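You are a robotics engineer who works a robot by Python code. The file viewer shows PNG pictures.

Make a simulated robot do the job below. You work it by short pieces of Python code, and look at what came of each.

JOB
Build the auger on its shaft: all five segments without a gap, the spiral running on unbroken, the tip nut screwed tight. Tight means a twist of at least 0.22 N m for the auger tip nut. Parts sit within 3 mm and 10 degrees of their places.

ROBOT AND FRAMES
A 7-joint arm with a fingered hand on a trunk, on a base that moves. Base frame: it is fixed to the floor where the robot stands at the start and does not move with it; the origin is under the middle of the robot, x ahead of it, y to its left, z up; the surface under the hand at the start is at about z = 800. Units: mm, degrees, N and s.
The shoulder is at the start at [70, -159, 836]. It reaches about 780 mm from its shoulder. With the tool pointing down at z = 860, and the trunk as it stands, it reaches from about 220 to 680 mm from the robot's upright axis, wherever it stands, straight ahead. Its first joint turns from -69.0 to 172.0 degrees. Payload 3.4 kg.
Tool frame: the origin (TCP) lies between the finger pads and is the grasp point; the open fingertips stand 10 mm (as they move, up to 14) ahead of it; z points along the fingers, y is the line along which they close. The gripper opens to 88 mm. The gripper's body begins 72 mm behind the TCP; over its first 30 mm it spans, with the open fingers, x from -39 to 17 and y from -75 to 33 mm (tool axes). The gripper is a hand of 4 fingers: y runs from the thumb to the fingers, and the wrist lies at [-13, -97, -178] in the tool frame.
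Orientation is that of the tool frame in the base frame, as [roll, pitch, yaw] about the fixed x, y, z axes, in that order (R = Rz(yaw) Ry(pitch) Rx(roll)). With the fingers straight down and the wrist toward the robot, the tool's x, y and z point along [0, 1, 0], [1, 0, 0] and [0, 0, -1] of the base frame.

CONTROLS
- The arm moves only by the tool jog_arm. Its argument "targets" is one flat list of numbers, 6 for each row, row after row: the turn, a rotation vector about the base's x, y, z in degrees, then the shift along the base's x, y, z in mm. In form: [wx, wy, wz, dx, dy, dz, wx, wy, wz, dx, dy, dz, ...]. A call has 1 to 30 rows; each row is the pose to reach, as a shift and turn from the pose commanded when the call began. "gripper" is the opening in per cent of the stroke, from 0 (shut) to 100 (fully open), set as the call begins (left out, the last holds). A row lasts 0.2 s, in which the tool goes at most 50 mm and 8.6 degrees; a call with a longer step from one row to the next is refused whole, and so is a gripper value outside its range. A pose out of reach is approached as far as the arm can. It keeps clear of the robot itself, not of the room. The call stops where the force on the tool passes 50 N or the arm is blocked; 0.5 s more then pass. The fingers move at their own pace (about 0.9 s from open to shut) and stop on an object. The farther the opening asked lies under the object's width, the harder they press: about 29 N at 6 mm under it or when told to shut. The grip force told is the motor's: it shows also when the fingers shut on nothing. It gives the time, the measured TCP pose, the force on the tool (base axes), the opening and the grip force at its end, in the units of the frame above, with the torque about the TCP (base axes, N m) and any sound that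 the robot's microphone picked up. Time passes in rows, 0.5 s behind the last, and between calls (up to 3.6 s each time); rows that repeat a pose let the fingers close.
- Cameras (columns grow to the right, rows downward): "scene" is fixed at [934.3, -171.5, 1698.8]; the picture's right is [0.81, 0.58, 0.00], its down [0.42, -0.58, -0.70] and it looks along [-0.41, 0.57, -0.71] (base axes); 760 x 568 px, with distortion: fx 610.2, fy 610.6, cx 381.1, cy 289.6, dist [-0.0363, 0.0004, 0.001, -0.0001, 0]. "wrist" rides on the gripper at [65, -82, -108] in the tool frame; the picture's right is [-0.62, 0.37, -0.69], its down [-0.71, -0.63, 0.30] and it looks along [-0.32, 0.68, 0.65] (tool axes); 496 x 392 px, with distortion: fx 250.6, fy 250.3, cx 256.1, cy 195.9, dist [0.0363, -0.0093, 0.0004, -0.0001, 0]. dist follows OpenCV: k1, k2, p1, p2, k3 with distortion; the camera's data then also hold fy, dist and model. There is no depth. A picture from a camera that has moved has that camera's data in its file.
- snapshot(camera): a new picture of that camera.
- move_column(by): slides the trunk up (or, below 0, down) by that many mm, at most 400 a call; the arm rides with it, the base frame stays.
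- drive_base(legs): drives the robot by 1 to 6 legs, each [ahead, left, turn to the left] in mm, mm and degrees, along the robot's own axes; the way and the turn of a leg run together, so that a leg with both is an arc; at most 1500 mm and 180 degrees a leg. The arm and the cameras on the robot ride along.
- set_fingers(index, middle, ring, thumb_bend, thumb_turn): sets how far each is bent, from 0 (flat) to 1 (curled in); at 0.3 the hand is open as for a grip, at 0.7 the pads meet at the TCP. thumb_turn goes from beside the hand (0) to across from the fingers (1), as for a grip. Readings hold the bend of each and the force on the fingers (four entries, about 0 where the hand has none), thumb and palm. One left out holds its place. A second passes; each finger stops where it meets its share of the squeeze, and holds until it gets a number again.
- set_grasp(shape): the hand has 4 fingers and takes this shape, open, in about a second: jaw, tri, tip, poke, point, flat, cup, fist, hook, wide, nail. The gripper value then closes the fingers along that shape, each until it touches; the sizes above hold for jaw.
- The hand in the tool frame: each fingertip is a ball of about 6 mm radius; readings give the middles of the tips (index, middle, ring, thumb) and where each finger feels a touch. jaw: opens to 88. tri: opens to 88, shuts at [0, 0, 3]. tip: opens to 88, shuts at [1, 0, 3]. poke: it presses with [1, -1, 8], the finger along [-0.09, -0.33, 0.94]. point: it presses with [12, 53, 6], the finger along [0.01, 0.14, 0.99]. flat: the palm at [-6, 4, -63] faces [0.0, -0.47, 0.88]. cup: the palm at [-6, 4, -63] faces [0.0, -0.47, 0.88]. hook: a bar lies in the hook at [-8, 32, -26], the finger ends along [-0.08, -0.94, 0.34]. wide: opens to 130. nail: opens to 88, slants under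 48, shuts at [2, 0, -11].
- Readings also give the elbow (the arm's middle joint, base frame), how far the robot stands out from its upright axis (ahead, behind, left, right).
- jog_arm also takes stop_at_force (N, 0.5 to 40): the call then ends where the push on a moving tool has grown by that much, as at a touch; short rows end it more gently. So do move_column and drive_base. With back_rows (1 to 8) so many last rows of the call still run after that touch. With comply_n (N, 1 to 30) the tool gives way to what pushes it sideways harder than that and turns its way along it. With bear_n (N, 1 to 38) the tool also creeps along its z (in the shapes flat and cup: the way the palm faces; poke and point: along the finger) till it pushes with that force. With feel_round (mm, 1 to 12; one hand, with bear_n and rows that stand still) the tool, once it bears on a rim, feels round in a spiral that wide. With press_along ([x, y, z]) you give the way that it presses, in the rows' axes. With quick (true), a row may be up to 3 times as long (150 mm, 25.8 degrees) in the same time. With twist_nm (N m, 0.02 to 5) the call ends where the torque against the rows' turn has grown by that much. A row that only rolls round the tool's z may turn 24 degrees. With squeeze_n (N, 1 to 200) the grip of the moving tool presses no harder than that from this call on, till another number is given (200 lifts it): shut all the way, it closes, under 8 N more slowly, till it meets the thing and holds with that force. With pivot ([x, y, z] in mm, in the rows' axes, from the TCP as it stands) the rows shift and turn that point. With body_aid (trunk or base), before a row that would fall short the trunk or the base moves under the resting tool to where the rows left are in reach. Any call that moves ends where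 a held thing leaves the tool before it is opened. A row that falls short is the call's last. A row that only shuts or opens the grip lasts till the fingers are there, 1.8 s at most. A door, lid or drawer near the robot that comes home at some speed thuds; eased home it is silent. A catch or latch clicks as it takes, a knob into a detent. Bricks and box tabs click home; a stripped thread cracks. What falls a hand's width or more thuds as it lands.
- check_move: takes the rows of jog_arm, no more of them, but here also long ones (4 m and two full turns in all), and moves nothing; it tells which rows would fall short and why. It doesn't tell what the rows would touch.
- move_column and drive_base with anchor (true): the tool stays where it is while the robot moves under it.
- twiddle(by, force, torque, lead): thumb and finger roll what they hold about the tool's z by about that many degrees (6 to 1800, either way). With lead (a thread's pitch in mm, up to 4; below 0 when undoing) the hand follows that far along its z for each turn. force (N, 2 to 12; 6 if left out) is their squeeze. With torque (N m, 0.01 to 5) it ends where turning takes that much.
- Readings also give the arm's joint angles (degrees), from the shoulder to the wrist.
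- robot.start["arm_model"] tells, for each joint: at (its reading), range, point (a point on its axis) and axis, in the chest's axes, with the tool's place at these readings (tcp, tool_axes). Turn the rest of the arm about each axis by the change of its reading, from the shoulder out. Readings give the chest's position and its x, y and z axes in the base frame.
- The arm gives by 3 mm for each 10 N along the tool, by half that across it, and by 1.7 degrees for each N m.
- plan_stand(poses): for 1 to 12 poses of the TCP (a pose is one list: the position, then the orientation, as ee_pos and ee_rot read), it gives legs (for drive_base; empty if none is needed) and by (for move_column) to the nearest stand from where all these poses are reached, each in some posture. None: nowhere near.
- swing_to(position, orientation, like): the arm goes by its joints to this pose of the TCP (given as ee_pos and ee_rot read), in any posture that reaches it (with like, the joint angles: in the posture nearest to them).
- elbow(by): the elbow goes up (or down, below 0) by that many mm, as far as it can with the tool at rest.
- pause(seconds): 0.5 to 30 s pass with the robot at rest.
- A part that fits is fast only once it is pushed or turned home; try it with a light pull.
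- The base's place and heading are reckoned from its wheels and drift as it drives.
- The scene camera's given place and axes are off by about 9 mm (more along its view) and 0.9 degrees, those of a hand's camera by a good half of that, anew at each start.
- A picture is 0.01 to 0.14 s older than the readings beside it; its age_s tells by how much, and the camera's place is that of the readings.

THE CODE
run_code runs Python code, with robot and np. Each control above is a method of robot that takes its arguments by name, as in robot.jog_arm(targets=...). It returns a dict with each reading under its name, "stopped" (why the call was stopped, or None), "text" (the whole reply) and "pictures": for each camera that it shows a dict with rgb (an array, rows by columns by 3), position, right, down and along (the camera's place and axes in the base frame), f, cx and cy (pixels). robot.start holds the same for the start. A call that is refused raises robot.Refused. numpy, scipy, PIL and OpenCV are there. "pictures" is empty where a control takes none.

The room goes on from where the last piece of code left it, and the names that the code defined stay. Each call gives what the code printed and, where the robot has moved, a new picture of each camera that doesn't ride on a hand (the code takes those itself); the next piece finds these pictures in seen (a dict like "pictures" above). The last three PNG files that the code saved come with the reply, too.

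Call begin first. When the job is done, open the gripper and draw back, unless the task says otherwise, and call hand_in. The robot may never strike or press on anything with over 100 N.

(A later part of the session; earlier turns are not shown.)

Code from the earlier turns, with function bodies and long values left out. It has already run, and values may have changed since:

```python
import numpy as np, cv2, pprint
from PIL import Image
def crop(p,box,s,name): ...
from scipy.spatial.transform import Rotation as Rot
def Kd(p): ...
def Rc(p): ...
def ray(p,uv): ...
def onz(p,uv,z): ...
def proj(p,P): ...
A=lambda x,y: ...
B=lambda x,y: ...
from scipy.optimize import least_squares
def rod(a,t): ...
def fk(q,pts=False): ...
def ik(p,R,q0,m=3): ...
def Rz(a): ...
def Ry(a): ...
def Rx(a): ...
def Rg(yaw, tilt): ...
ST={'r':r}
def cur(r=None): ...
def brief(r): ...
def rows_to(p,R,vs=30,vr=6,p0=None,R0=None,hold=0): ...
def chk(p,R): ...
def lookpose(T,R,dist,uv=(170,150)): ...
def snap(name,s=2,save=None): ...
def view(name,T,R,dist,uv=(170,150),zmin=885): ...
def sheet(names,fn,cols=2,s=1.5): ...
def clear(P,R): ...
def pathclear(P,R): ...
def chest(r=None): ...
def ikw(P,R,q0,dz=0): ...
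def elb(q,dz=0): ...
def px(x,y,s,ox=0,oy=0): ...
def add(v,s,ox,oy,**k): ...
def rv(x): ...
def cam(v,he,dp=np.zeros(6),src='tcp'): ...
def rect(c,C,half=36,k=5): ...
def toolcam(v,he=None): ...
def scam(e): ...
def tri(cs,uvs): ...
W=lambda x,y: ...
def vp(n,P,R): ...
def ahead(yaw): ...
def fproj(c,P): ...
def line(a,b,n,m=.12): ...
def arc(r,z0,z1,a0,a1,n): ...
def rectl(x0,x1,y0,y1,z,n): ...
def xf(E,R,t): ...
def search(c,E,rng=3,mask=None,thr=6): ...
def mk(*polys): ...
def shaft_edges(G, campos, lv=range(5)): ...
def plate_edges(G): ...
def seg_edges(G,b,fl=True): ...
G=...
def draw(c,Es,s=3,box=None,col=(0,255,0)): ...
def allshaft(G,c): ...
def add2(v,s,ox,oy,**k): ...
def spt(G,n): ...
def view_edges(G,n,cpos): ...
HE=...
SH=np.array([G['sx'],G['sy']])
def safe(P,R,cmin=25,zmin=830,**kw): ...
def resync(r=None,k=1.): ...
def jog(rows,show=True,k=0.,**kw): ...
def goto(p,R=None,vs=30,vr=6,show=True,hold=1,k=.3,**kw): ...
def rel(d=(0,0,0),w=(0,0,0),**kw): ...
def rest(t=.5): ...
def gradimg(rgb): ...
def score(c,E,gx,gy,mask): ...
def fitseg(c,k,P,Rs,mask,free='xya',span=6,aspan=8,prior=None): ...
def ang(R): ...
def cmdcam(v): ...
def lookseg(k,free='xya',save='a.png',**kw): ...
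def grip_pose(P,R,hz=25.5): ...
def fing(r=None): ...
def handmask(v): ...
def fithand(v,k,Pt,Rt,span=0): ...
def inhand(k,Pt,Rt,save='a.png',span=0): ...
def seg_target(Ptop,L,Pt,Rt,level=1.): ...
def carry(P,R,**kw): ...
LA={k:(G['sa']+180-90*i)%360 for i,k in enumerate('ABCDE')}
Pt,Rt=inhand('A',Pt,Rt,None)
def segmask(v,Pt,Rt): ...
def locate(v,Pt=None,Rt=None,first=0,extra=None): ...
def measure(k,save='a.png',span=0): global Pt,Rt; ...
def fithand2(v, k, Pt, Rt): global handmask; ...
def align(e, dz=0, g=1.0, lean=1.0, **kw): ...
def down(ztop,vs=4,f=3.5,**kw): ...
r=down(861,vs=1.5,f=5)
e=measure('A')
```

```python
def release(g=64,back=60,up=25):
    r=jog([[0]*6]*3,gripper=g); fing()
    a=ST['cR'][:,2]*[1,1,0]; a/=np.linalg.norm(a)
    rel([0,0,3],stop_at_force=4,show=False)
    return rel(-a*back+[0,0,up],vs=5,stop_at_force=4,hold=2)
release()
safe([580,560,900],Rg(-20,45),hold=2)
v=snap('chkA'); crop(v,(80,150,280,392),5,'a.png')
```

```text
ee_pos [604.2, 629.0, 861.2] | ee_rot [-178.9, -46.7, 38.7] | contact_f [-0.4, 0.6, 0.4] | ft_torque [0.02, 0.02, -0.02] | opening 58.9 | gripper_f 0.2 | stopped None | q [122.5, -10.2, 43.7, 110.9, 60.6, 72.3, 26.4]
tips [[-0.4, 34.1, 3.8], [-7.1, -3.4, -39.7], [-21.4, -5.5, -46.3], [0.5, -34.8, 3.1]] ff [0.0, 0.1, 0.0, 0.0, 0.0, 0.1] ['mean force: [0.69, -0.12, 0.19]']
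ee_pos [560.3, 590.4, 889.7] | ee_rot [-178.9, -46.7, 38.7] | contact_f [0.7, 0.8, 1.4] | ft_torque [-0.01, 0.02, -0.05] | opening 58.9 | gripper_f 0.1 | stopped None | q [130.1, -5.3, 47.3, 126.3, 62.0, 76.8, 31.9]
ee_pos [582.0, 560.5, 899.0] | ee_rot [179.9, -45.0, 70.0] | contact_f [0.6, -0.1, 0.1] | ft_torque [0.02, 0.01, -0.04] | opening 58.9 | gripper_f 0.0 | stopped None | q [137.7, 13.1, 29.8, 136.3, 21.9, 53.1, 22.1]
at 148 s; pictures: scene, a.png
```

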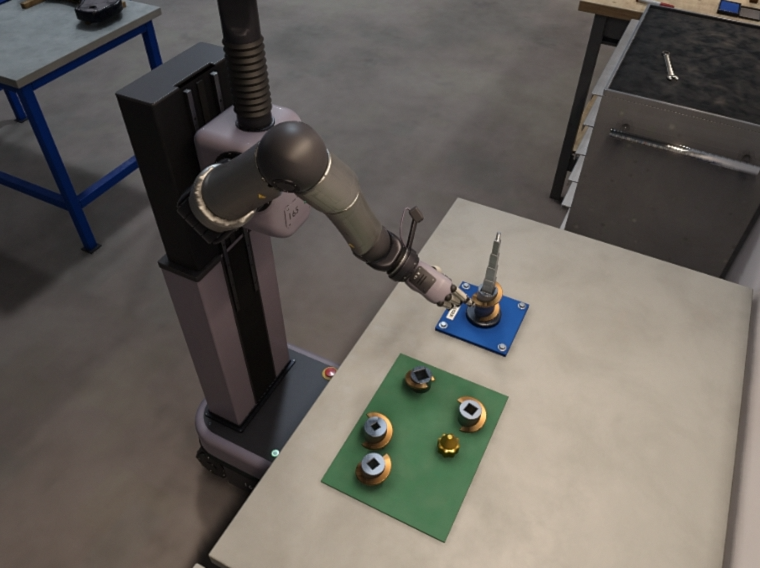

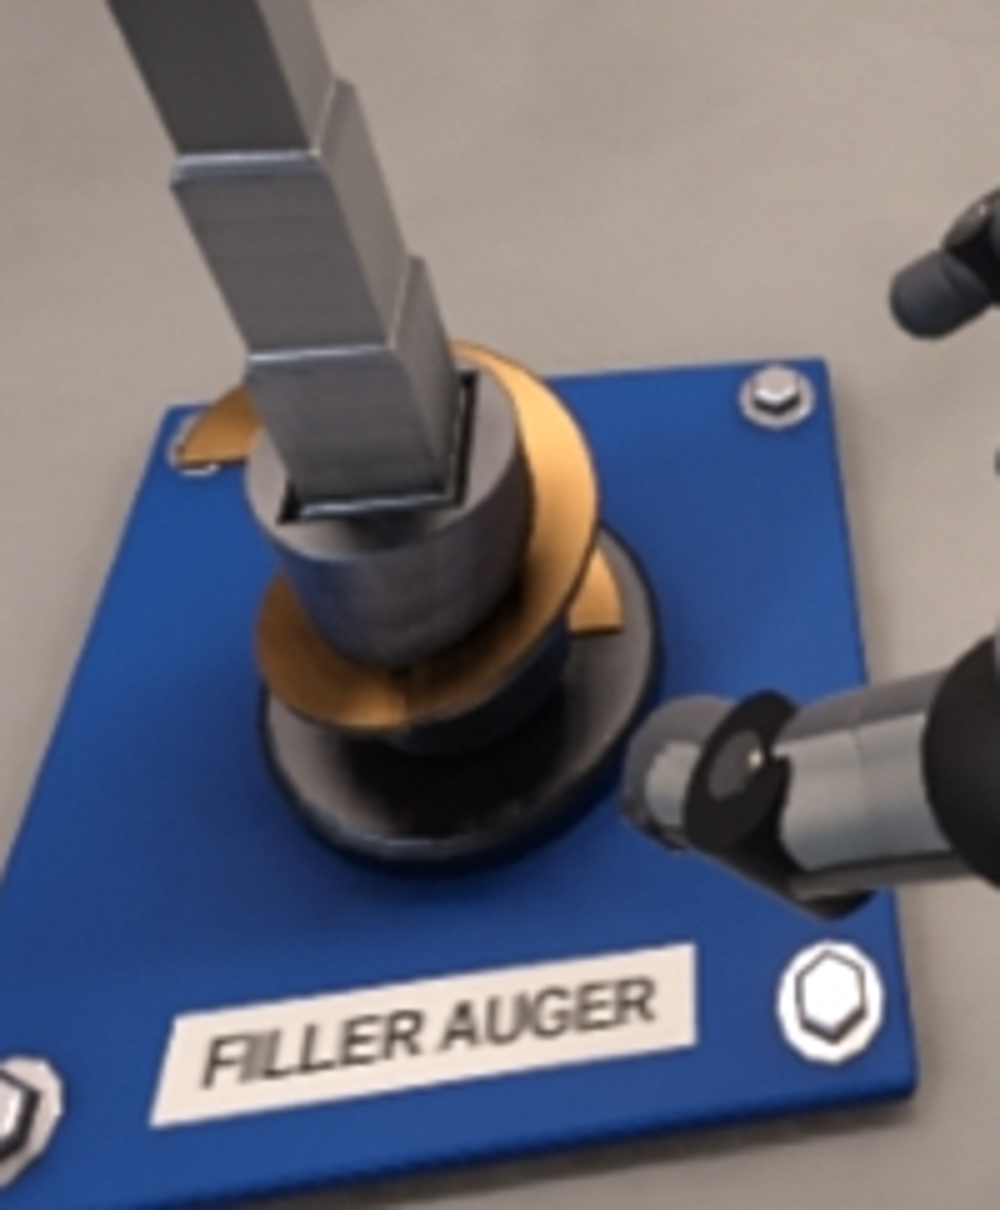

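```python
def approach(k,phi,hz=25.5,tilt=47,g=60):
    Rq=Rg(G[k+'a']+phi,tilt); T=grip_pose([G[k+'x'],G[k+'y']],Rq,hz)
    safe(T+[0,0,50],Rq,zmin=820,hold=1,vs=25,vr=5,gripper=g,show=False)
    r=goto(T+[0,0,22],Rq,vs=6,stop_at_force=3,hold=2,show=False)
    if r['stopped']: return
    P,R=lookseg(k,save=None)
    if np.linalg.norm(P[:2]-[G[k+'x'],G[k+'y']])>5: lookseg(k); print('moved?'); return
    Rq=Rg(ang(R)+phi,tilt); T=grip_pose(P,Rq,hz)
    goto(T+[0,0,22],Rq,k=0,show=False)
    r=goto(T,Rq,vs=2.5,k=0,stop_at_force=3,hold=2); fing()
    global Pt,Rt
    P,R=lookseg(k,save=None); Pt=ST['cR'].T@(P-ST['cp']); Rt=ST['cR'].T@R
    Pt,Rt=inhand(k,Pt,Rt); print('grip centre',ST['cp']+ST['cR']@[.3,-.6,3])
safe([620,480,900],Rg(5,47))
approach('B',310,26)
```

```text
ee_pos [618.8, 481.1, 901.0] | ee_rot [179.8, -47.3, 95.4] | contact_f [-0.4, 0.1, 0.4] | ft_torque [0.0, 0.02, -0.01] | opening 59.0 | gripper_f 0.0 | stopped None | q [138.0, 49.0, 17.9, 124.8, -25.5, 13.4, 14.4]
B seen at [598.9 416.9 816. ] 54.8 tilt [0. 0.] (52, 0.15)
ee_pos [598.1, 416.1, 812.0] | ee_rot [179.8, -46.8, 95.1] | contact_f [0.8, -0.6, 0.1] | ft_torque [-0.02, -0.02, 0.0] | opening 53.8 | gripper_f 0.0 | stopped None | q [120.4, 69.4, 22.3, 120.7, -42.8, 9.6, 7.1]
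tips [[0.4, 32.2, 3.4], [-6.0, -2.5, -39.2], [-21.5, -6.2, -45.7], [-0.1, -33.6, 2.8]] ff [0.0, 0.0, 0.0, 0.0, 0.0, 0.0] ['mean force: [0.26, -0.44, 0.28]']
B seen at [599.4 416.  816. ] 54.4 tilt [0. 0.] (58, 0.23)
B in hand [ 4.2 -0.3 -2. ] world top [599.3 416.  816.2] ang 56.5 lean [-0.4 -0.4] (100, 0.06)
grip centre [598.9 416.9 810. ]
at 155 s; pictures: scene, a.png
```

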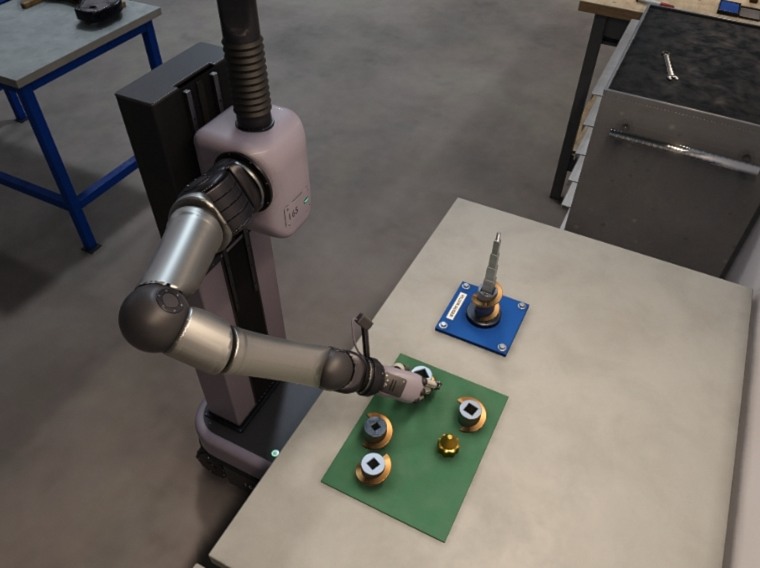

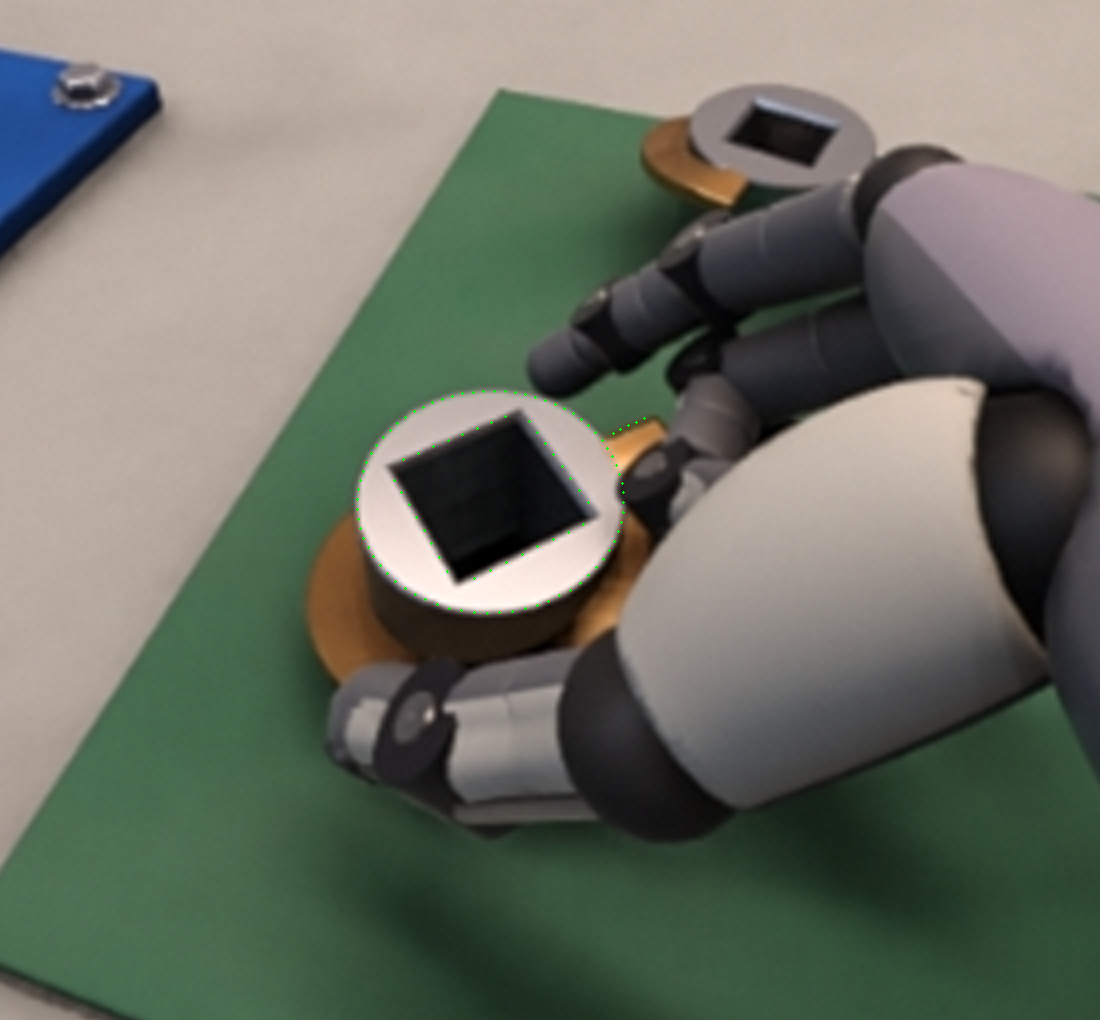

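```python
def close_lift(k,sq=16):
    global Pt,Rt
    top=ST['cp']+ST['cR']@Pt; gc=ST['cp']+ST['cR']@[.3,-.6,3]
    rel([top[0]-gc[0],top[1]-gc[1],0],show=False)
    r=jog([[0]*6]*5,gripper=0,squeeze_n=sq); fing(); rest(1.5); fing()
    Pt,Rt=inhand(k,Pt,Rt,None,3)
    rel([0,0,12],vs=3,hold=3); rest(2); fing()
    Pt,Rt=inhand(k,Pt,Rt)
close_lift('B')
```

```text
ee_pos [599.4, 413.3, 810.7] | ee_rot [180.0, -46.8, 95.0] | contact_f [-0.8, -0.6, 0.7] | ft_torque [-0.03, 0.01, 0.02] | opening 34.0 | gripper_f 6.8 | stopped None | q [120.2, 69.7, 22.5, 120.5, -43.0, 9.3, 7.1]
tips [[0.2, 20.2, 2.7], [-6.8, -2.4, -47.0], [-19.8, -6.6, -53.9], [-0.2, -25.4, 2.1]] ff [5.9, 0.0, 0.0, 0.1, 5.8, 0.1] ['mean force: [0.06, 0.07, 0.05]', 'touch: [[0.7, 18.4, 2.9], -, -, [0.4, -21.1, 2.1]]']
tips [[0.2, 20.2, 2.7], [-6.9, -1.8, -48.1], [-20.9, -4.4, -53.7], [-0.2, -25.4, 2.1]] ff [5.9, 0.1, 0.0, 0.1, 5.9, 0.0] ['mean force: [0.03, -0.07, 0.02]', 'touch: [[0.9, 16.7, 3.7], -, -, [0.3, -21.5, 1.7]]']
B in hand [ 5.  -1.3 -1.4] world top [598.6 415.9 816.4] ang 57.2 lean [-1.4 -0.8] (89, 0.05)
ee_pos [599.8, 412.7, 824.4] | ee_rot [180.0, -46.8, 95.0] | contact_f [-0.3, -0.2, -2.7] | ft_torque [0.0, -0.02, 0.0] | opening 32.4 | gripper_f 16.1 | stopped None | q [126.0, 69.4, 18.5, 121.7, -40.8, 8.4, 6.5]
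tips [[0.2, 20.2, 2.7], [-6.9, -1.8, -48.1], [-20.0, -2.7, -54.9], [2.1, -24.1, 2.6]] ff [13.6, 0.0, 0.0, 0.0, 13.5, 0.1] ['mean force: [0.07, 0.01, -1.98]', 'touch: [[0.3, 16.8, 3.5], -, -, [2.4, -20.9, 2.0]]']
B in hand [ 5.9 -0.8 -1.2] world top [599.  416.7 828.9] ang 56.7 lean [-0.5 -2. ] (80, 0.06)
at 163 s; pictures: scene, a.png
```

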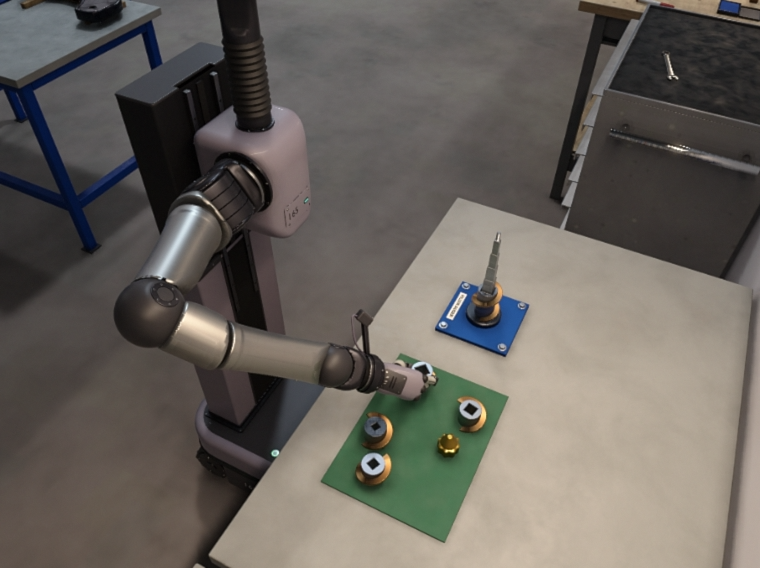

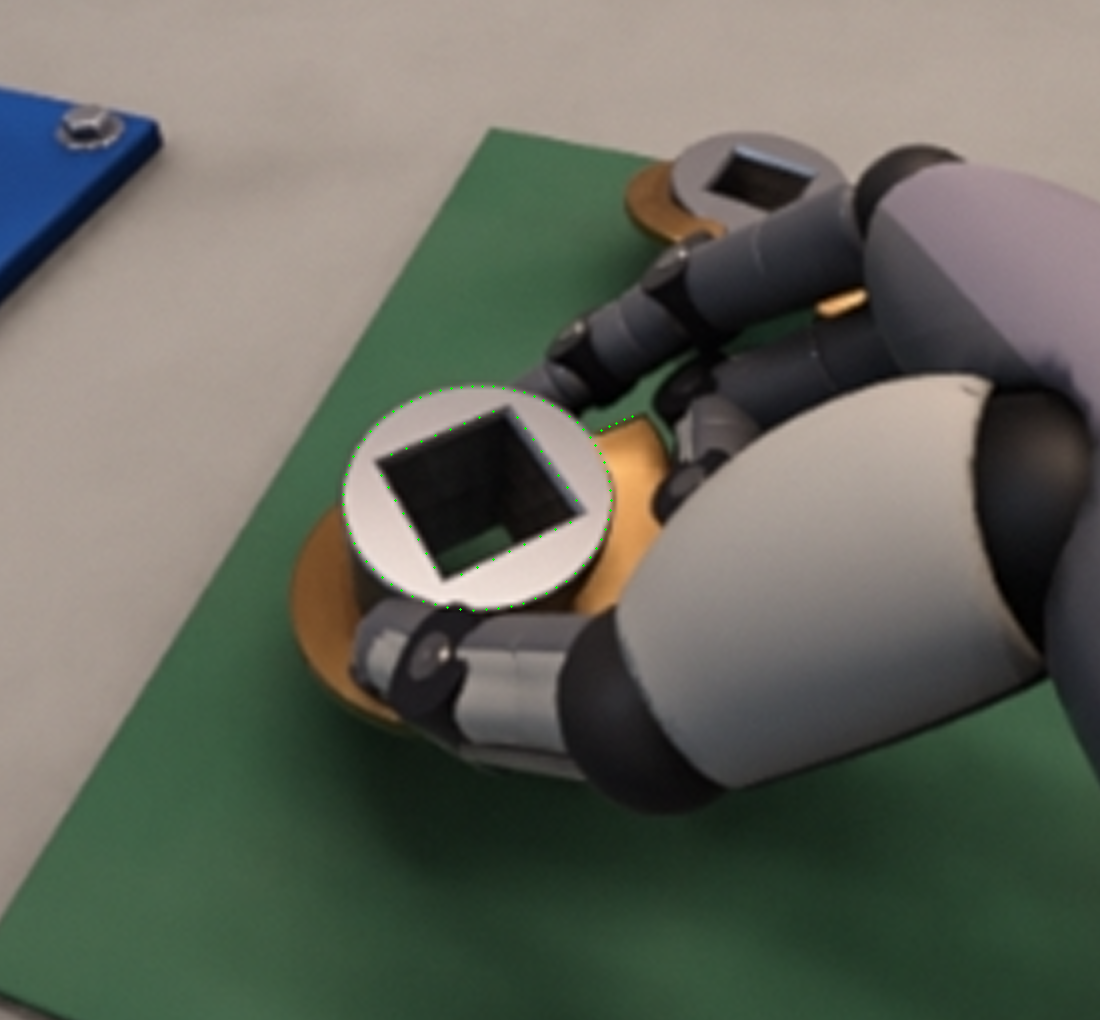

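```python
def over_shaft(k,via,ztop=1056):
    global Pt,Rt
    T,Rq=seg_target([G['sx'],G['sy'],ztop],LA[k],Pt,Rt)
    carry(ST['cp']+[0,0,50],ST['cR'],show=False)
    for p,R in via: carry([p[0],p[1],T[2] if len(p)<3 else p[2]],R if R is not None else Rq,show=False)
    Pt,Rt=inhand(k,Pt,Rt,None,2)
    T,Rq=seg_target([G['sx'],G['sy'],ztop],LA[k],Pt,Rt)
    carry(T,Rq); rel(hold=2,show=False); resync(k=.3); goto(T,Rq,k=0)
    return measure(k)
e=over_shaft('B',[((640,490),None)])
print(chk(ST['cp']+[0,0,-165],ST['cR']))
```

```text
tips [[0.2, 20.2, 2.7], [-6.9, -1.8, -48.1], [-20.0, -2.7, -54.9], [0.6, -23.6, 2.3]] ff [14.0, 0.1, 0.1, 0.0, 14.0, 0.0] ['mean force: [-0.22, 0.3, -2.26]', 'touch: [[1.5, 17.3, 2.8], -, -, [1.1, -19.6, 1.6]]']
tips [[0.2, 20.2, 2.7], [-6.9, -1.8, -48.1], [-20.0, -2.7, -54.9], [0.6, -23.6, 2.3]] ff [13.5, 0.0, 0.0, 0.0, 13.5, 0.0] ['mean force: [-0.34, 0.13, -1.66]', 'touch: [[1.1, 18.4, 2.5], -, -, [1.1, -19.8, 2.0]]']
B in hand [ 5.  -0.4 -0.7] world top [ 637.3  491.7 1054.9] ang 101.0 lean [ 0.2 -0.2] (84, 0.07)
ee_pos [609.8, 631.2, 1050.8] | ee_rot [-178.6, -45.1, 135.1] | contact_f [-1.0, -0.2, -2.2] | ft_torque [0.0, 0.01, -0.01] | opening 31.5 | gripper_f 16.5 | stopped None | q [126.1, 30.5, 55.3, 89.6, -11.1, -38.3, -2.0]
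tips [[0.2, 20.2, 2.7], [-6.9, -1.8, -48.1], [-20.0, -2.7, -54.9], [0.6, -23.6, 2.3]] ff [13.4, 0.0, 0.1, 0.0, 13.4, 0.0] ['mean force: [0.03, 0.19, -2.16]', 'touch: [[1.7, 17.1, 3.2], -, -, [0.8, -19.6, 2.2]]']
ee_pos [609.8, 629.1, 1051.3] | ee_rot [-179.2, -44.6, 135.5] | contact_f [1.2, -0.3, -1.3] | ft_torque [-0.01, -0.03, 0.04] | opening 31.5 | gripper_f 16.1 | stopped None | q [126.4, 30.6, 55.2, 89.8, -11.3, -38.1, -2.1]
B top [  -0.9   -0.9 1052.2] bot [  -0.1   -0.6 1020.3] da 0.3 lean [-1.5 -0.7] | Pt [ 4.7 -0.2 -0.3] dp [-1.  -1.1 -3.2  0.3 -0.5 -0. ] (78, 0.1) (59, 0.15)
every row is in reach
fingertips at the last pose, as now bent (base frame): [[621.0, 647.0, 885.0], [636.0, 602.0, 917.0], [645.0, 591.0, 911.0], [590.0, 614.0, 887.0]]
at 172 s; pictures: scene, a.png
```

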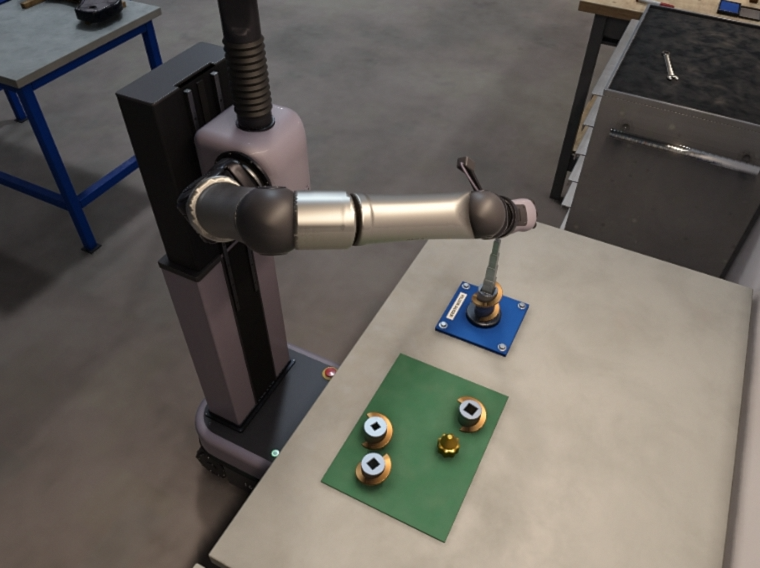

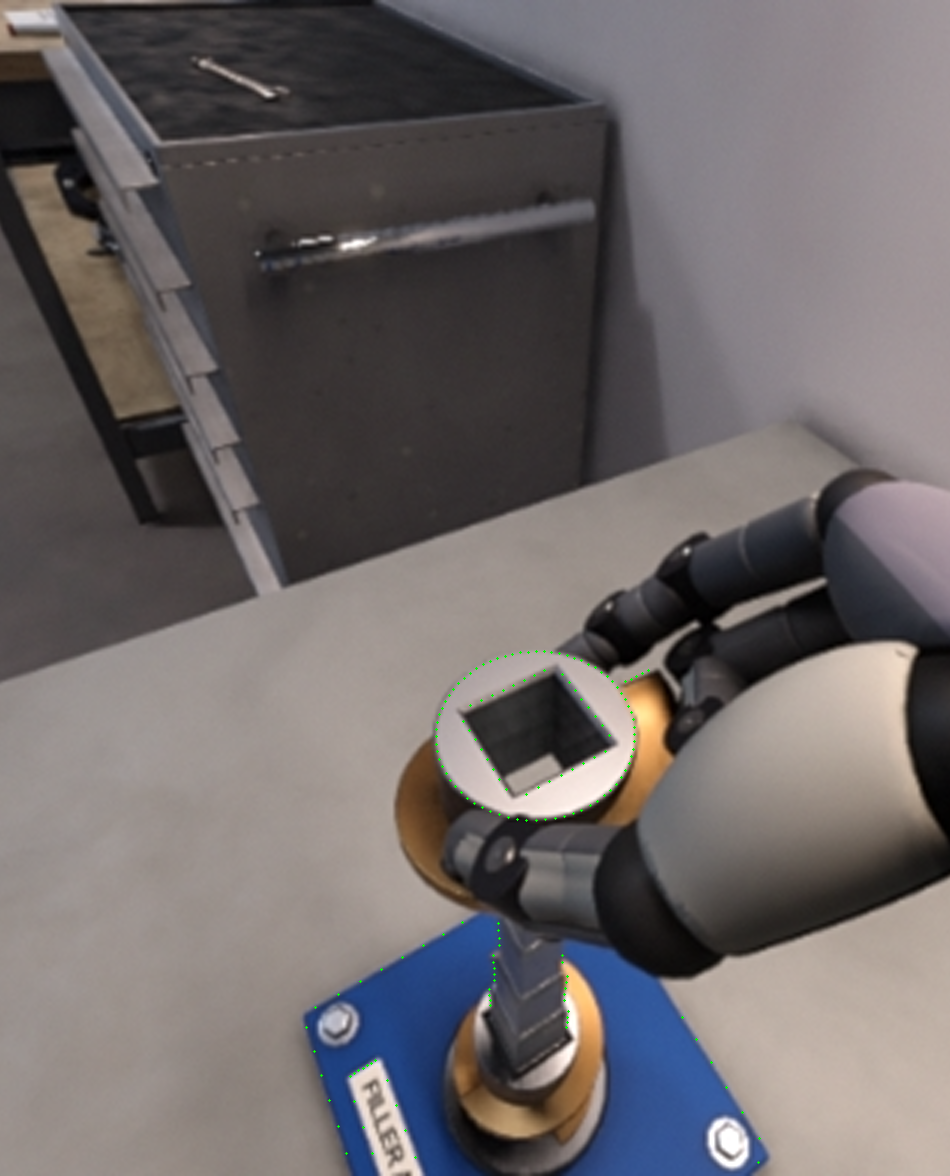

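```python
r=down(1003); e=measure('B',None)
if not r['stopped']:
    align(e,g=.7); r=down(968,vs=3); e=measure('B',None)
if not r['stopped']:
    align(e,g=.7); r=down(936,vs=3); e=measure('B')
```

```text
ee_pos [609.6, 628.2, 998.8] | ee_rot [-179.3, -44.6, 135.6] | contact_f [0.2, -1.0, -2.1] | ft_torque [-0.02, -0.03, 0.03] | opening 31.5 | gripper_f 16.6 | stopped None | q [120.8, 31.5, 54.4, 92.3, -12.2, -32.8, -6.7]
tips [[0.2, 20.2, 2.7], [-6.9, -1.8, -48.1], [-20.0, -2.7, -54.9], [0.6, -23.6, 2.3]] ff [13.4, 0.2, 0.0, 0.0, 13.4, 0.1] ['mean force: [-0.3, 0.13, -2.75]', 'touch: [[0.6, 18.4, 3.0], -, -, [1.7, -20.2, 1.2]]']
B top [ -0.   -0.6 999.6] bot [  0.6  -1.5 967.6] da 0.1 lean [-1.1  1.5] | Pt [ 5.1 -0.7 -1.2] dp [ 0.  -0.2 -4.4 -0.1 -0.3  0.4] (80, 0.08) (43, 0.23)
ee_pos [608.8, 628.4, 999.0] | ee_rot [-179.3, -45.9, 135.5] | contact_f [-0.1, -0.2, -2.4] | ft_torque [0.03, -0.03, -0.04] | opening 31.5 | gripper_f 16.1 | stopped None | q [119.8, 32.1, 55.1, 92.4, -11.6, -32.7, -7.2]
ee_pos [609.6, 631.1, 964.0] | ee_rot [-179.6, -45.8, 135.6] | contact_f [-0.2, 0.3, -2.3] | ft_torque [0.01, 0.0, 0.0] | opening 31.5 | gripper_f 16.3 | stopped None | q [115.3, 31.9, 55.1, 92.4, -11.9, -29.9, -10.4]
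tips [[0.2, 20.2, 2.7], [-6.9, -1.8, -48.1], [-20.0, -2.7, -54.9], [0.6, -23.6, 2.3]] ff [13.4, 0.1, 0.0, 0.0, 13.4, 0.1] ['mean force: [-0.03, 0.11, -2.61]', 'touch: [[0.8, 18.3, 3.0], -, -, [0.6, -20.2, 2.1]]']
B top [ -0.3   0.7 967.2] bot [ -0.1   0.5 935.2] da -0.5 lean [-0.4  0.3] | Pt [ 4.8 -0.5 -0.7] dp [-0.3  0.4 -0.2 -0.1 -0.5 -0.3] (68, 0.12) (38, 0.19)
ee_pos [609.2, 630.8, 963.7] | ee_rot [-179.5, -46.4, 135.6] | contact_f [0.0, -0.2, -1.6] | ft_torque [0.0, -0.01, 0.03] | opening 31.5 | gripper_f 15.7 | stopped None | q [114.9, 32.2, 55.5, 92.4, -11.7, -30.0, -10.7]
ee_pos [609.1, 628.5, 931.7] | ee_rot [-179.5, -46.4, 135.6] | contact_f [0.1, -0.6, -2.2] | ft_torque [0.01, -0.03, -0.02] | opening 31.5 | gripper_f 15.9 | stopped None | q [110.2, 32.4, 55.7, 92.1, -12.1, -27.9, -14.2]
tips [[0.2, 20.2, 2.7], [-6.9, -1.8, -48.1], [-20.0, -2.7, -54.9], [0.6, -23.6, 2.3]] ff [13.5, 0.1, 0.0, 0.1, 13.4, 0.1] ['mean force: [-0.53, -0.41, -1.99]', 'touch: [[0.5, 17.9, 2.4], -, -, [1.0, -19.6, 1.6]]']
B top [ -0.6  -2.3 936.1] bot [ -1.   -0.9 904.1] da 0.2 lean [ 0.8 -2.4] | Pt [ 5.9 -1.1 -1.9] dp [-0.4 -1.5 -1.5  0.3 -0.4 -0.7] (62, 0.15) (48, 0.15)
at 183 s; pictures: scene, a.png
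```

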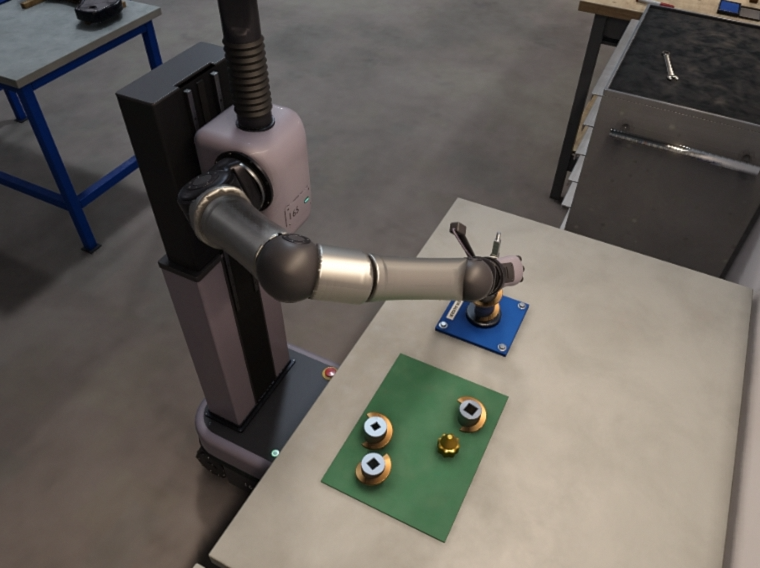

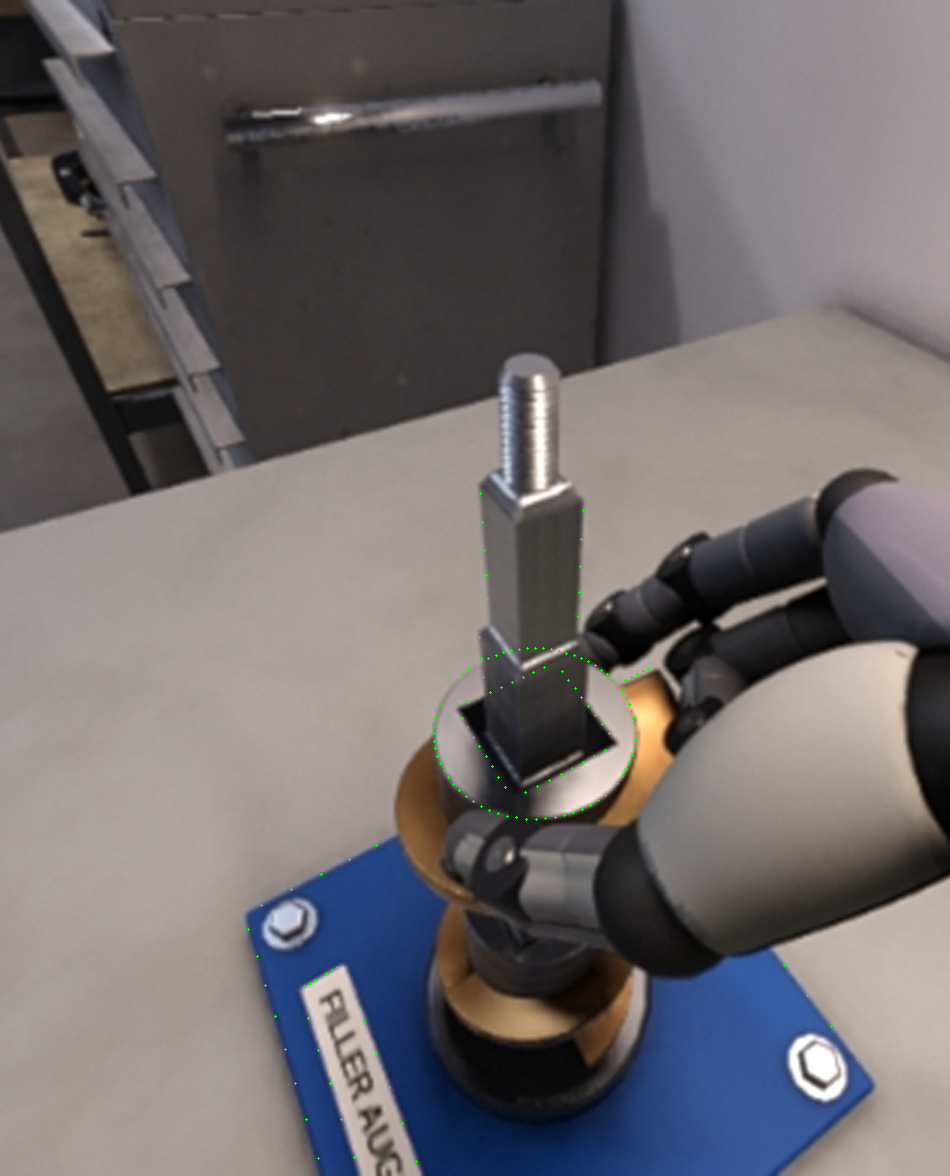

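```python
rel([.5,1.1,0],show=False)
r=down(892,vs=1.5,f=5)
rest(); fing(); e=measure('B')
```

```text
ee_pos [610.2, 629.9, 890.7] | ee_rot [-179.6, -46.4, 135.7] | contact_f [0.7, 2.0, 0.5] | ft_torque [0.01, -0.03, -0.01] | opening 31.5 | gripper_f 15.8 | stopped stopped in row 30: the force on the tool changed by as much as was asked; the commanded pose now lies on the row's line, as far along as the tool got | q [104.2, 31.8, 56.6, 90.4, -12.3, -25.8, -18.4]
tips [[1.6, 21.2, 3.1], [-6.9, -1.8, -48.1], [-20.0, -2.7, -54.9], [1.9, -23.7, 2.4]] ff [14.9, 0.1, 0.0, 0.0, 13.1, 0.1] ['touch: [[1.9, 18.2, 3.0], -, -, [1.8, -20.6, 2.6]]']
tips [[1.6, 21.2, 3.1], [-6.9, -1.8, -48.1], [-20.0, -2.7, -54.9], [1.9, -23.7, 2.4]] ff [15.0, 0.0, 0.0, 0.0, 13.1, 0.1] ['mean force: [0.98, 1.11, 0.1]', 'touch: [[2.1, 18.2, 2.6], -, -, [1.9, -19.5, 2.3]]']
B top [ -0.6  -0.3 897.8] bot [ -0.5   0.  865.8] da -0.7 lean [-0.2 -0.7] | Pt [ 6.8 -1.7 -2.5] dp [-0.4 -0.4  0.4  0.2 -0.4 -0.5] (42, 0.16) (61, 0.19)
at 191 s; pictures: scene, a.png
```

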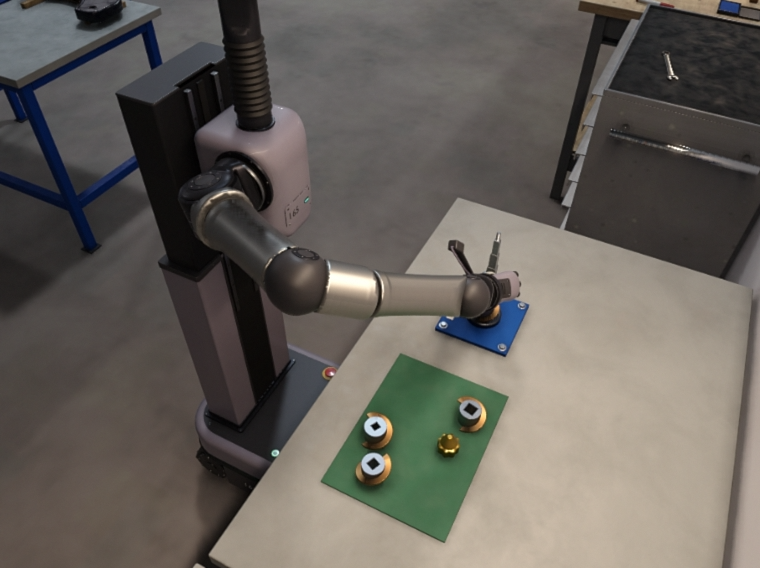

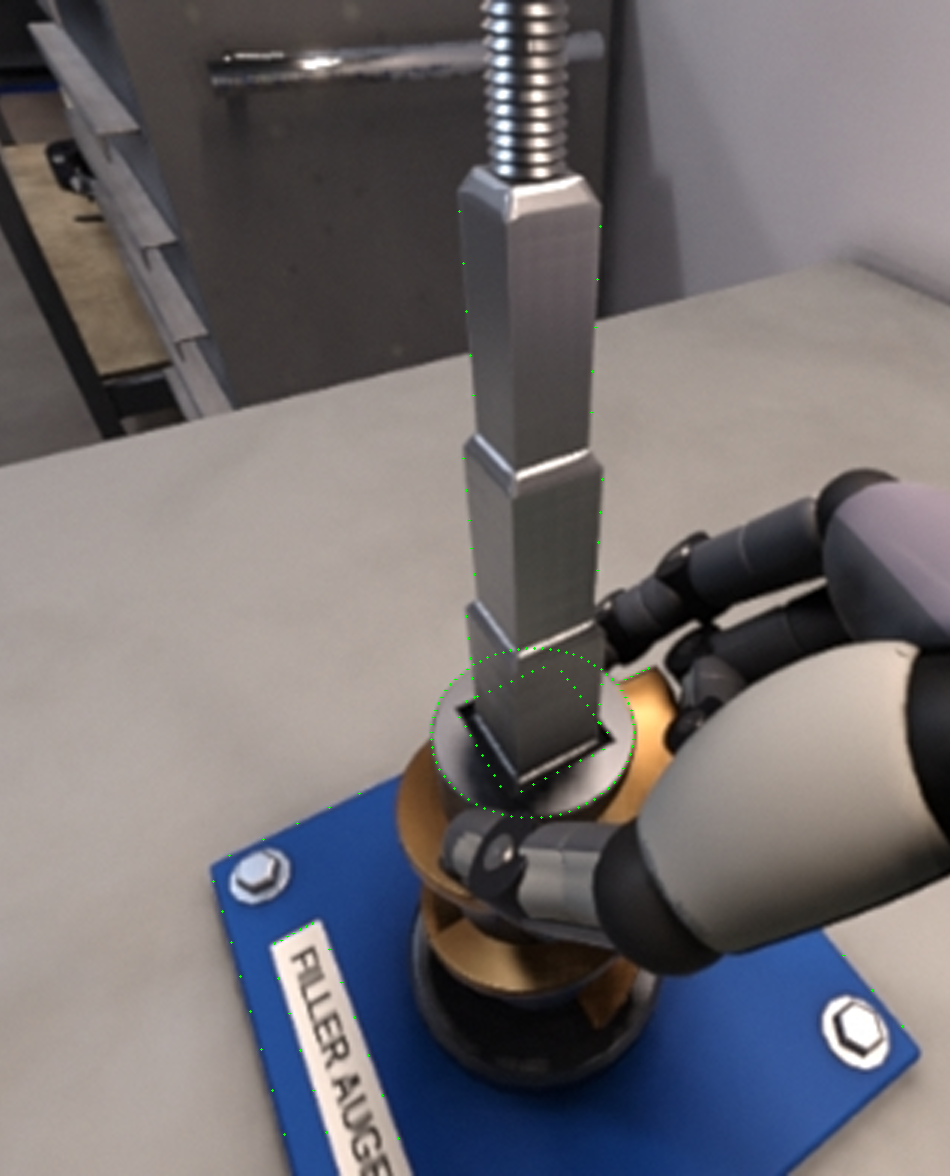

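```python
def release(g=64,back=65,up=20,first=12):
    r=jog([[0]*6]*3,gripper=g); fing()
    a=ST['cR'][:,2]*[1,1,0]; a/=np.linalg.norm(a)
    r=rel(-a*3+[0,0,first],vs=3,stop_at_force=4,show=False)
    if r['stopped']: return r
    return rel(-a*back+[0,0,up],vs=5,stop_at_force=4,hold=2)
release()
v=snap('chkB'); crop(v,(80,150,280,392),5,'b.png')
safe([680,490,920],Rg(30,25))
approach('C',120,25,0)
```

```text
ee_pos [609.8, 629.4, 890.6] | ee_rot [-179.5, -46.4, 135.6] | contact_f [0.2, -0.3, 0.4] | ft_torque [-0.02, 0.01, 0.0] | opening 58.1 | gripper_f 0.0 | stopped None | q [104.2, 31.8, 56.6, 90.4, -12.3, -25.8, -18.3]
tips [[0.1, 34.4, 3.6], [-7.2, -3.1, -40.2], [-21.0, -5.7, -47.5], [0.4, -35.1, 2.1]] ff [0.0, 0.1, 0.0, 0.1, 0.1, 0.0] ['mean force: [0.35, 0.49, 0.45]']
ee_pos [659.1, 583.1, 923.1] | ee_rot [-179.5, -46.4, 135.6] | contact_f [0.5, -0.2, 0.1] | ft_torque [0.01, 0.02, -0.01] | opening 58.1 | gripper_f 0.0 | stopped None | q [105.7, 34.4, 57.5, 79.6, -11.1, -39.6, -20.4]
ee_pos [681.0, 488.4, 921.7] | ee_rot [179.9, -24.9, 120.0] | contact_f [0.6, -0.4, -0.1] | ft_torque [-0.01, 0.02, -0.01] | opening 58.1 | gripper_f 0.1 | stopped None | q [132.3, 37.4, 29.8, 99.1, -24.9, -19.0, -4.6]
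C seen at [707.5 406.  816. ] 266.0 tilt [0. 0.] (64, 0.25)
ee_pos [707.7, 406.3, 811.7] | ee_rot [-179.9, 0.2, 116.0] | contact_f [-0.1, 0.7, -0.7] | ft_torque [-0.01, 0.04, 0.01] | opening 54.5 | gripper_f 0.2 | stopped None | q [129.0, 16.4, 5.6, 100.4, -29.4, 5.4, 0.2]
tips [[-0.2, 32.1, 3.9], [-7.3, -3.5, -39.3], [-21.0, -5.7, -47.5], [-0.5, -33.1, 2.5]] ff [0.0, 0.0, 0.0, 0.0, 0.1, 0.0] ['mean force: [0.44, -0.22, -0.01]']
C seen at [708.4 405.4 816. ] 266.2 tilt [0. 0.] (59, 0.32)
C in hand [-0.3 -0.1 -4.1] world top [708.1 405.7 816.1] ang 266.4 lean [0.2 1. ] (94, 0.11)
grip centre [707.5 406.  809. ]
at 205 s; pictures: scene, b.png, a.png
```

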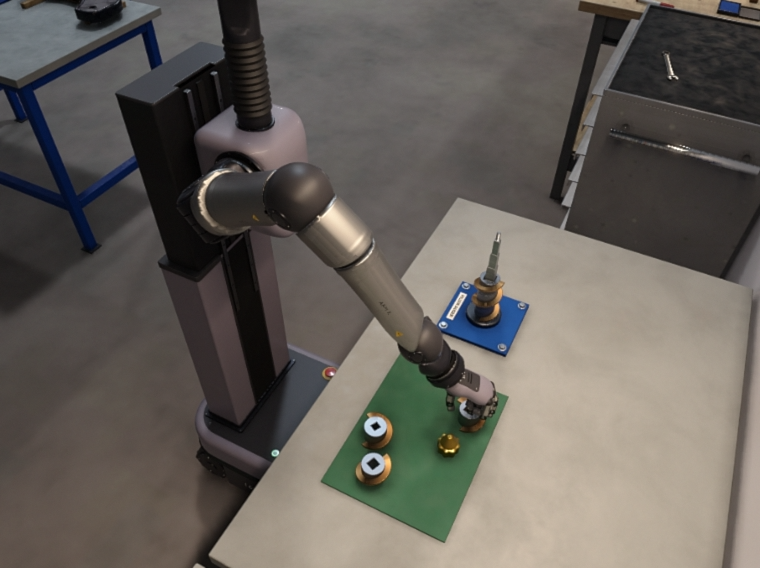

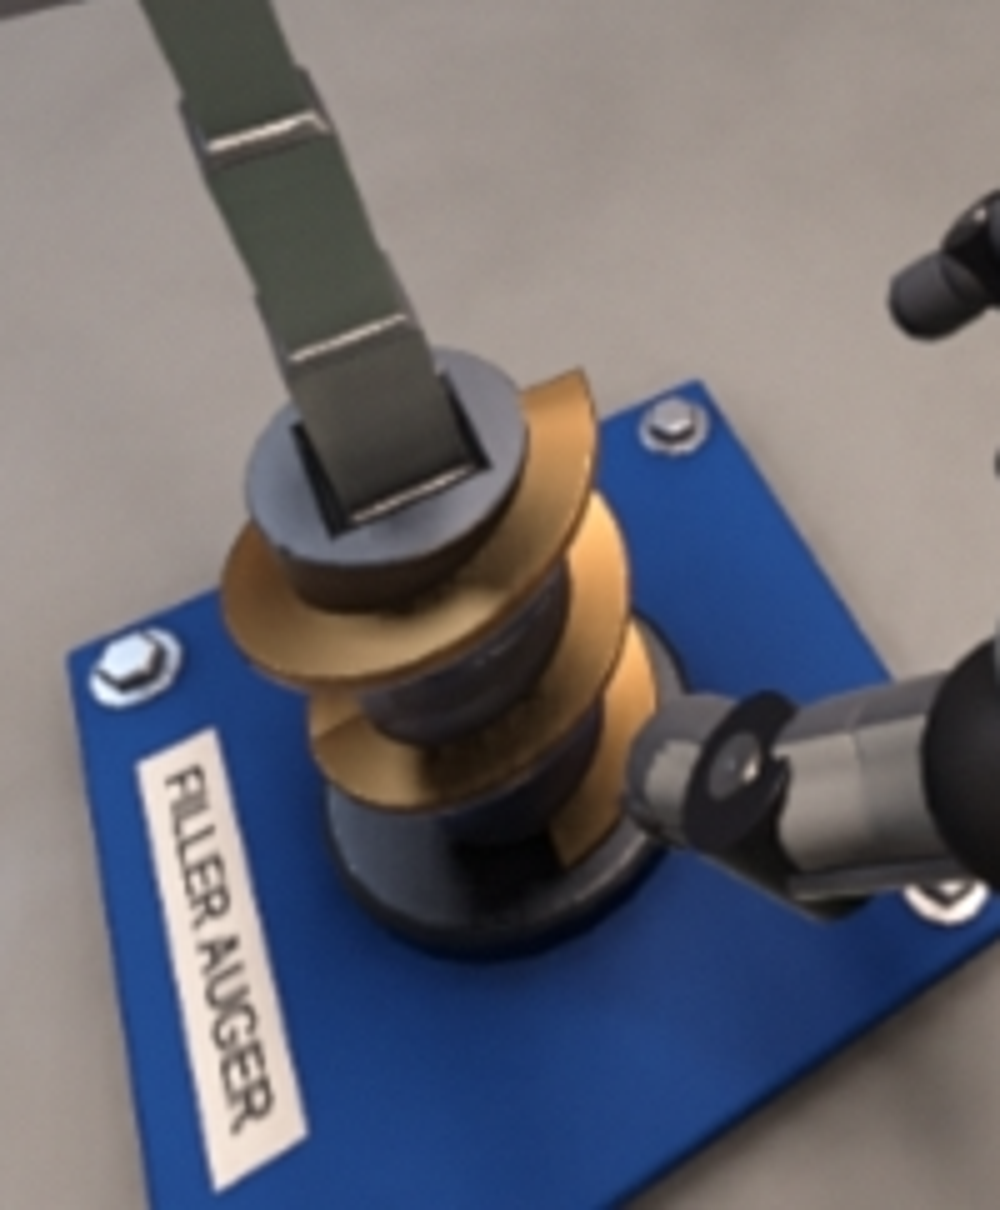

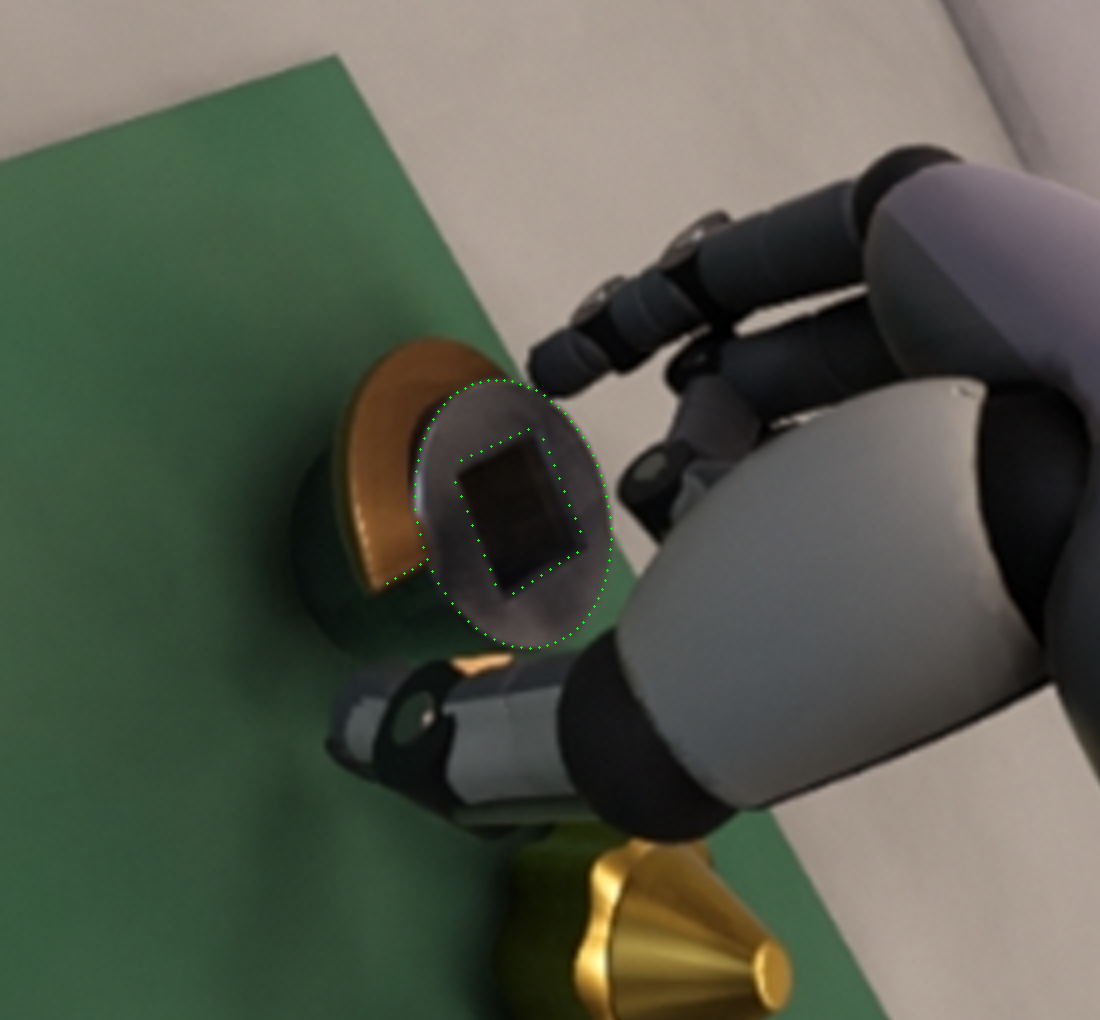

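```python
close_lift('C',14)
Rn=Rz(90)@ST['cR']; Pn=np.array([690,425,ST['cp'][2]])
carry(Pn,Rn,vr=4)
r=jog([[0,0,0,0,0,-i*.8] for i in range(1,20)],stop_at_force=3); rest(); fing(); print(ST['cp'])
Pt,Rt=inhand('C',Pt,Rt)
```

```text
ee_pos [708.5, 405.0, 811.3] | ee_rot [-179.9, 0.2, 116.0] | contact_f [-0.2, 1.2, 0.6] | ft_torque [-0.02, -0.03, -0.03] | opening 31.0 | gripper_f 14.4 | stopped None | q [128.8, 16.5, 5.8, 100.0, -29.5, 5.1, 0.1]
tips [[0.3, 21.3, 3.1], [-7.2, -3.1, -47.3], [-21.5, -4.8, -53.1], [0.1, -24.5, 3.3]] ff [13.6, 0.0, 0.0, 0.0, 13.2, 0.1] ['mean force: [0.03, 0.25, 0.13]', 'touch: [[0.7, 18.1, 3.5], -, -, [-0.1, -20.9, 3.3]]']
tips [[0.3, 21.3, 3.1], [-7.1, -2.3, -48.8], [-20.4, -3.6, -54.5], [0.1, -24.5, 3.3]] ff [13.6, 0.0, 0.0, 0.0, 13.3, 0.0] ['mean force: [0.61, 0.12, 0.2]', 'touch: [[-0.9, 18.0, 4.2], -, -, [-0.1, -21.1, 3.7]]']
C in hand [ 1.1 -2.6 -5.3] world top [706.  405.5 817.2] ang 265.9 lean [0.1 0.2] (68, 0.08)
ee_pos [709.6, 406.4, 824.2] | ee_rot [-179.8, 0.2, 116.0] | contact_f [0.1, -0.4, -2.9] | ft_torque [0.04, 0.01, 0.0] | opening 30.9 | gripper_f 14.2 | stopped None | q [130.9, 16.9, 6.0, 100.6, -29.5, 3.6, 0.1]
tips [[0.3, 21.3, 3.1], [-7.1, -2.3, -48.8], [-20.4, -3.6, -54.5], [0.1, -24.5, 3.3]] ff [13.2, 0.0, 0.0, 0.0, 13.2, 0.0] ['mean force: [-0.03, -0.06, -2.5]', 'touch: [[-0.4, 18.1, 3.1], -, -, [-0.2, -21.3, 3.0]]']
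C in hand [ 1.3 -3.  -5.4] world top [705.6 405.6 829.3] ang 266.1 lean [ 0.4 -0. ] (67, 0.05)
ee_pos [689.7, 424.8, 823.9] | ee_rot [179.6, -0.1, -154.3] | contact_f [-0.5, -0.3, -2.4] | ft_torque [0.04, -0.03, -0.01] | opening 29.8 | gripper_f 14.2 | stopped None | q [95.3, 35.9, 62.2, 60.3, -34.0, -72.5, -98.2]
tips [[0.6, 21.2, 3.7], [-7.1, -2.3, -48.8], [-20.4, -3.6, -54.5], [1.5, -24.9, 2.9]] ff [13.7, 0.0, 0.0, 0.0, 13.7, 0.0] ['mean force: [-0.18, -0.31, -1.95]', 'touch: [[-0.2, 18.0, 4.0], -, -, [0.9, -21.4, 2.8]]']
ee_pos [690.7, 425.0, 813.6] | ee_rot [179.7, -0.2, -154.5] | contact_f [-0.4, -0.4, -1.7] | ft_torque [-0.01, -0.02, 0.0] | opening 29.8 | gripper_f 14.0 | stopped stopped in row 19: the force on the tool changed by as much as was asked; the commanded pose now lies on the row's line, as far along as the tool got | q [93.8, 35.0, 62.0, 58.5, -33.7, -72.1, -99.4]
tips [[0.6, 21.2, 3.7], [-7.1, -2.3, -48.8], [-20.4, -3.6, -54.5], [0.2, -24.5, 3.0]] ff [13.5, 0.0, 0.0, 0.1, 14.2, 0.0] ['mean force: [-0.42, -0.49, -1.89]', 'touch: [[0.4, 17.6, 3.4], -, -, [1.0, -21.7, 2.9]]']
[689.9 424.9 813.6]
C in hand [ 0.2 -1.3 -3. ] world top [690.3 423.6 816.6] ang 355.7 lean [-1.6 -1.2] (67, 0.09)
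at 223 s; pictures: scene, a.png
```

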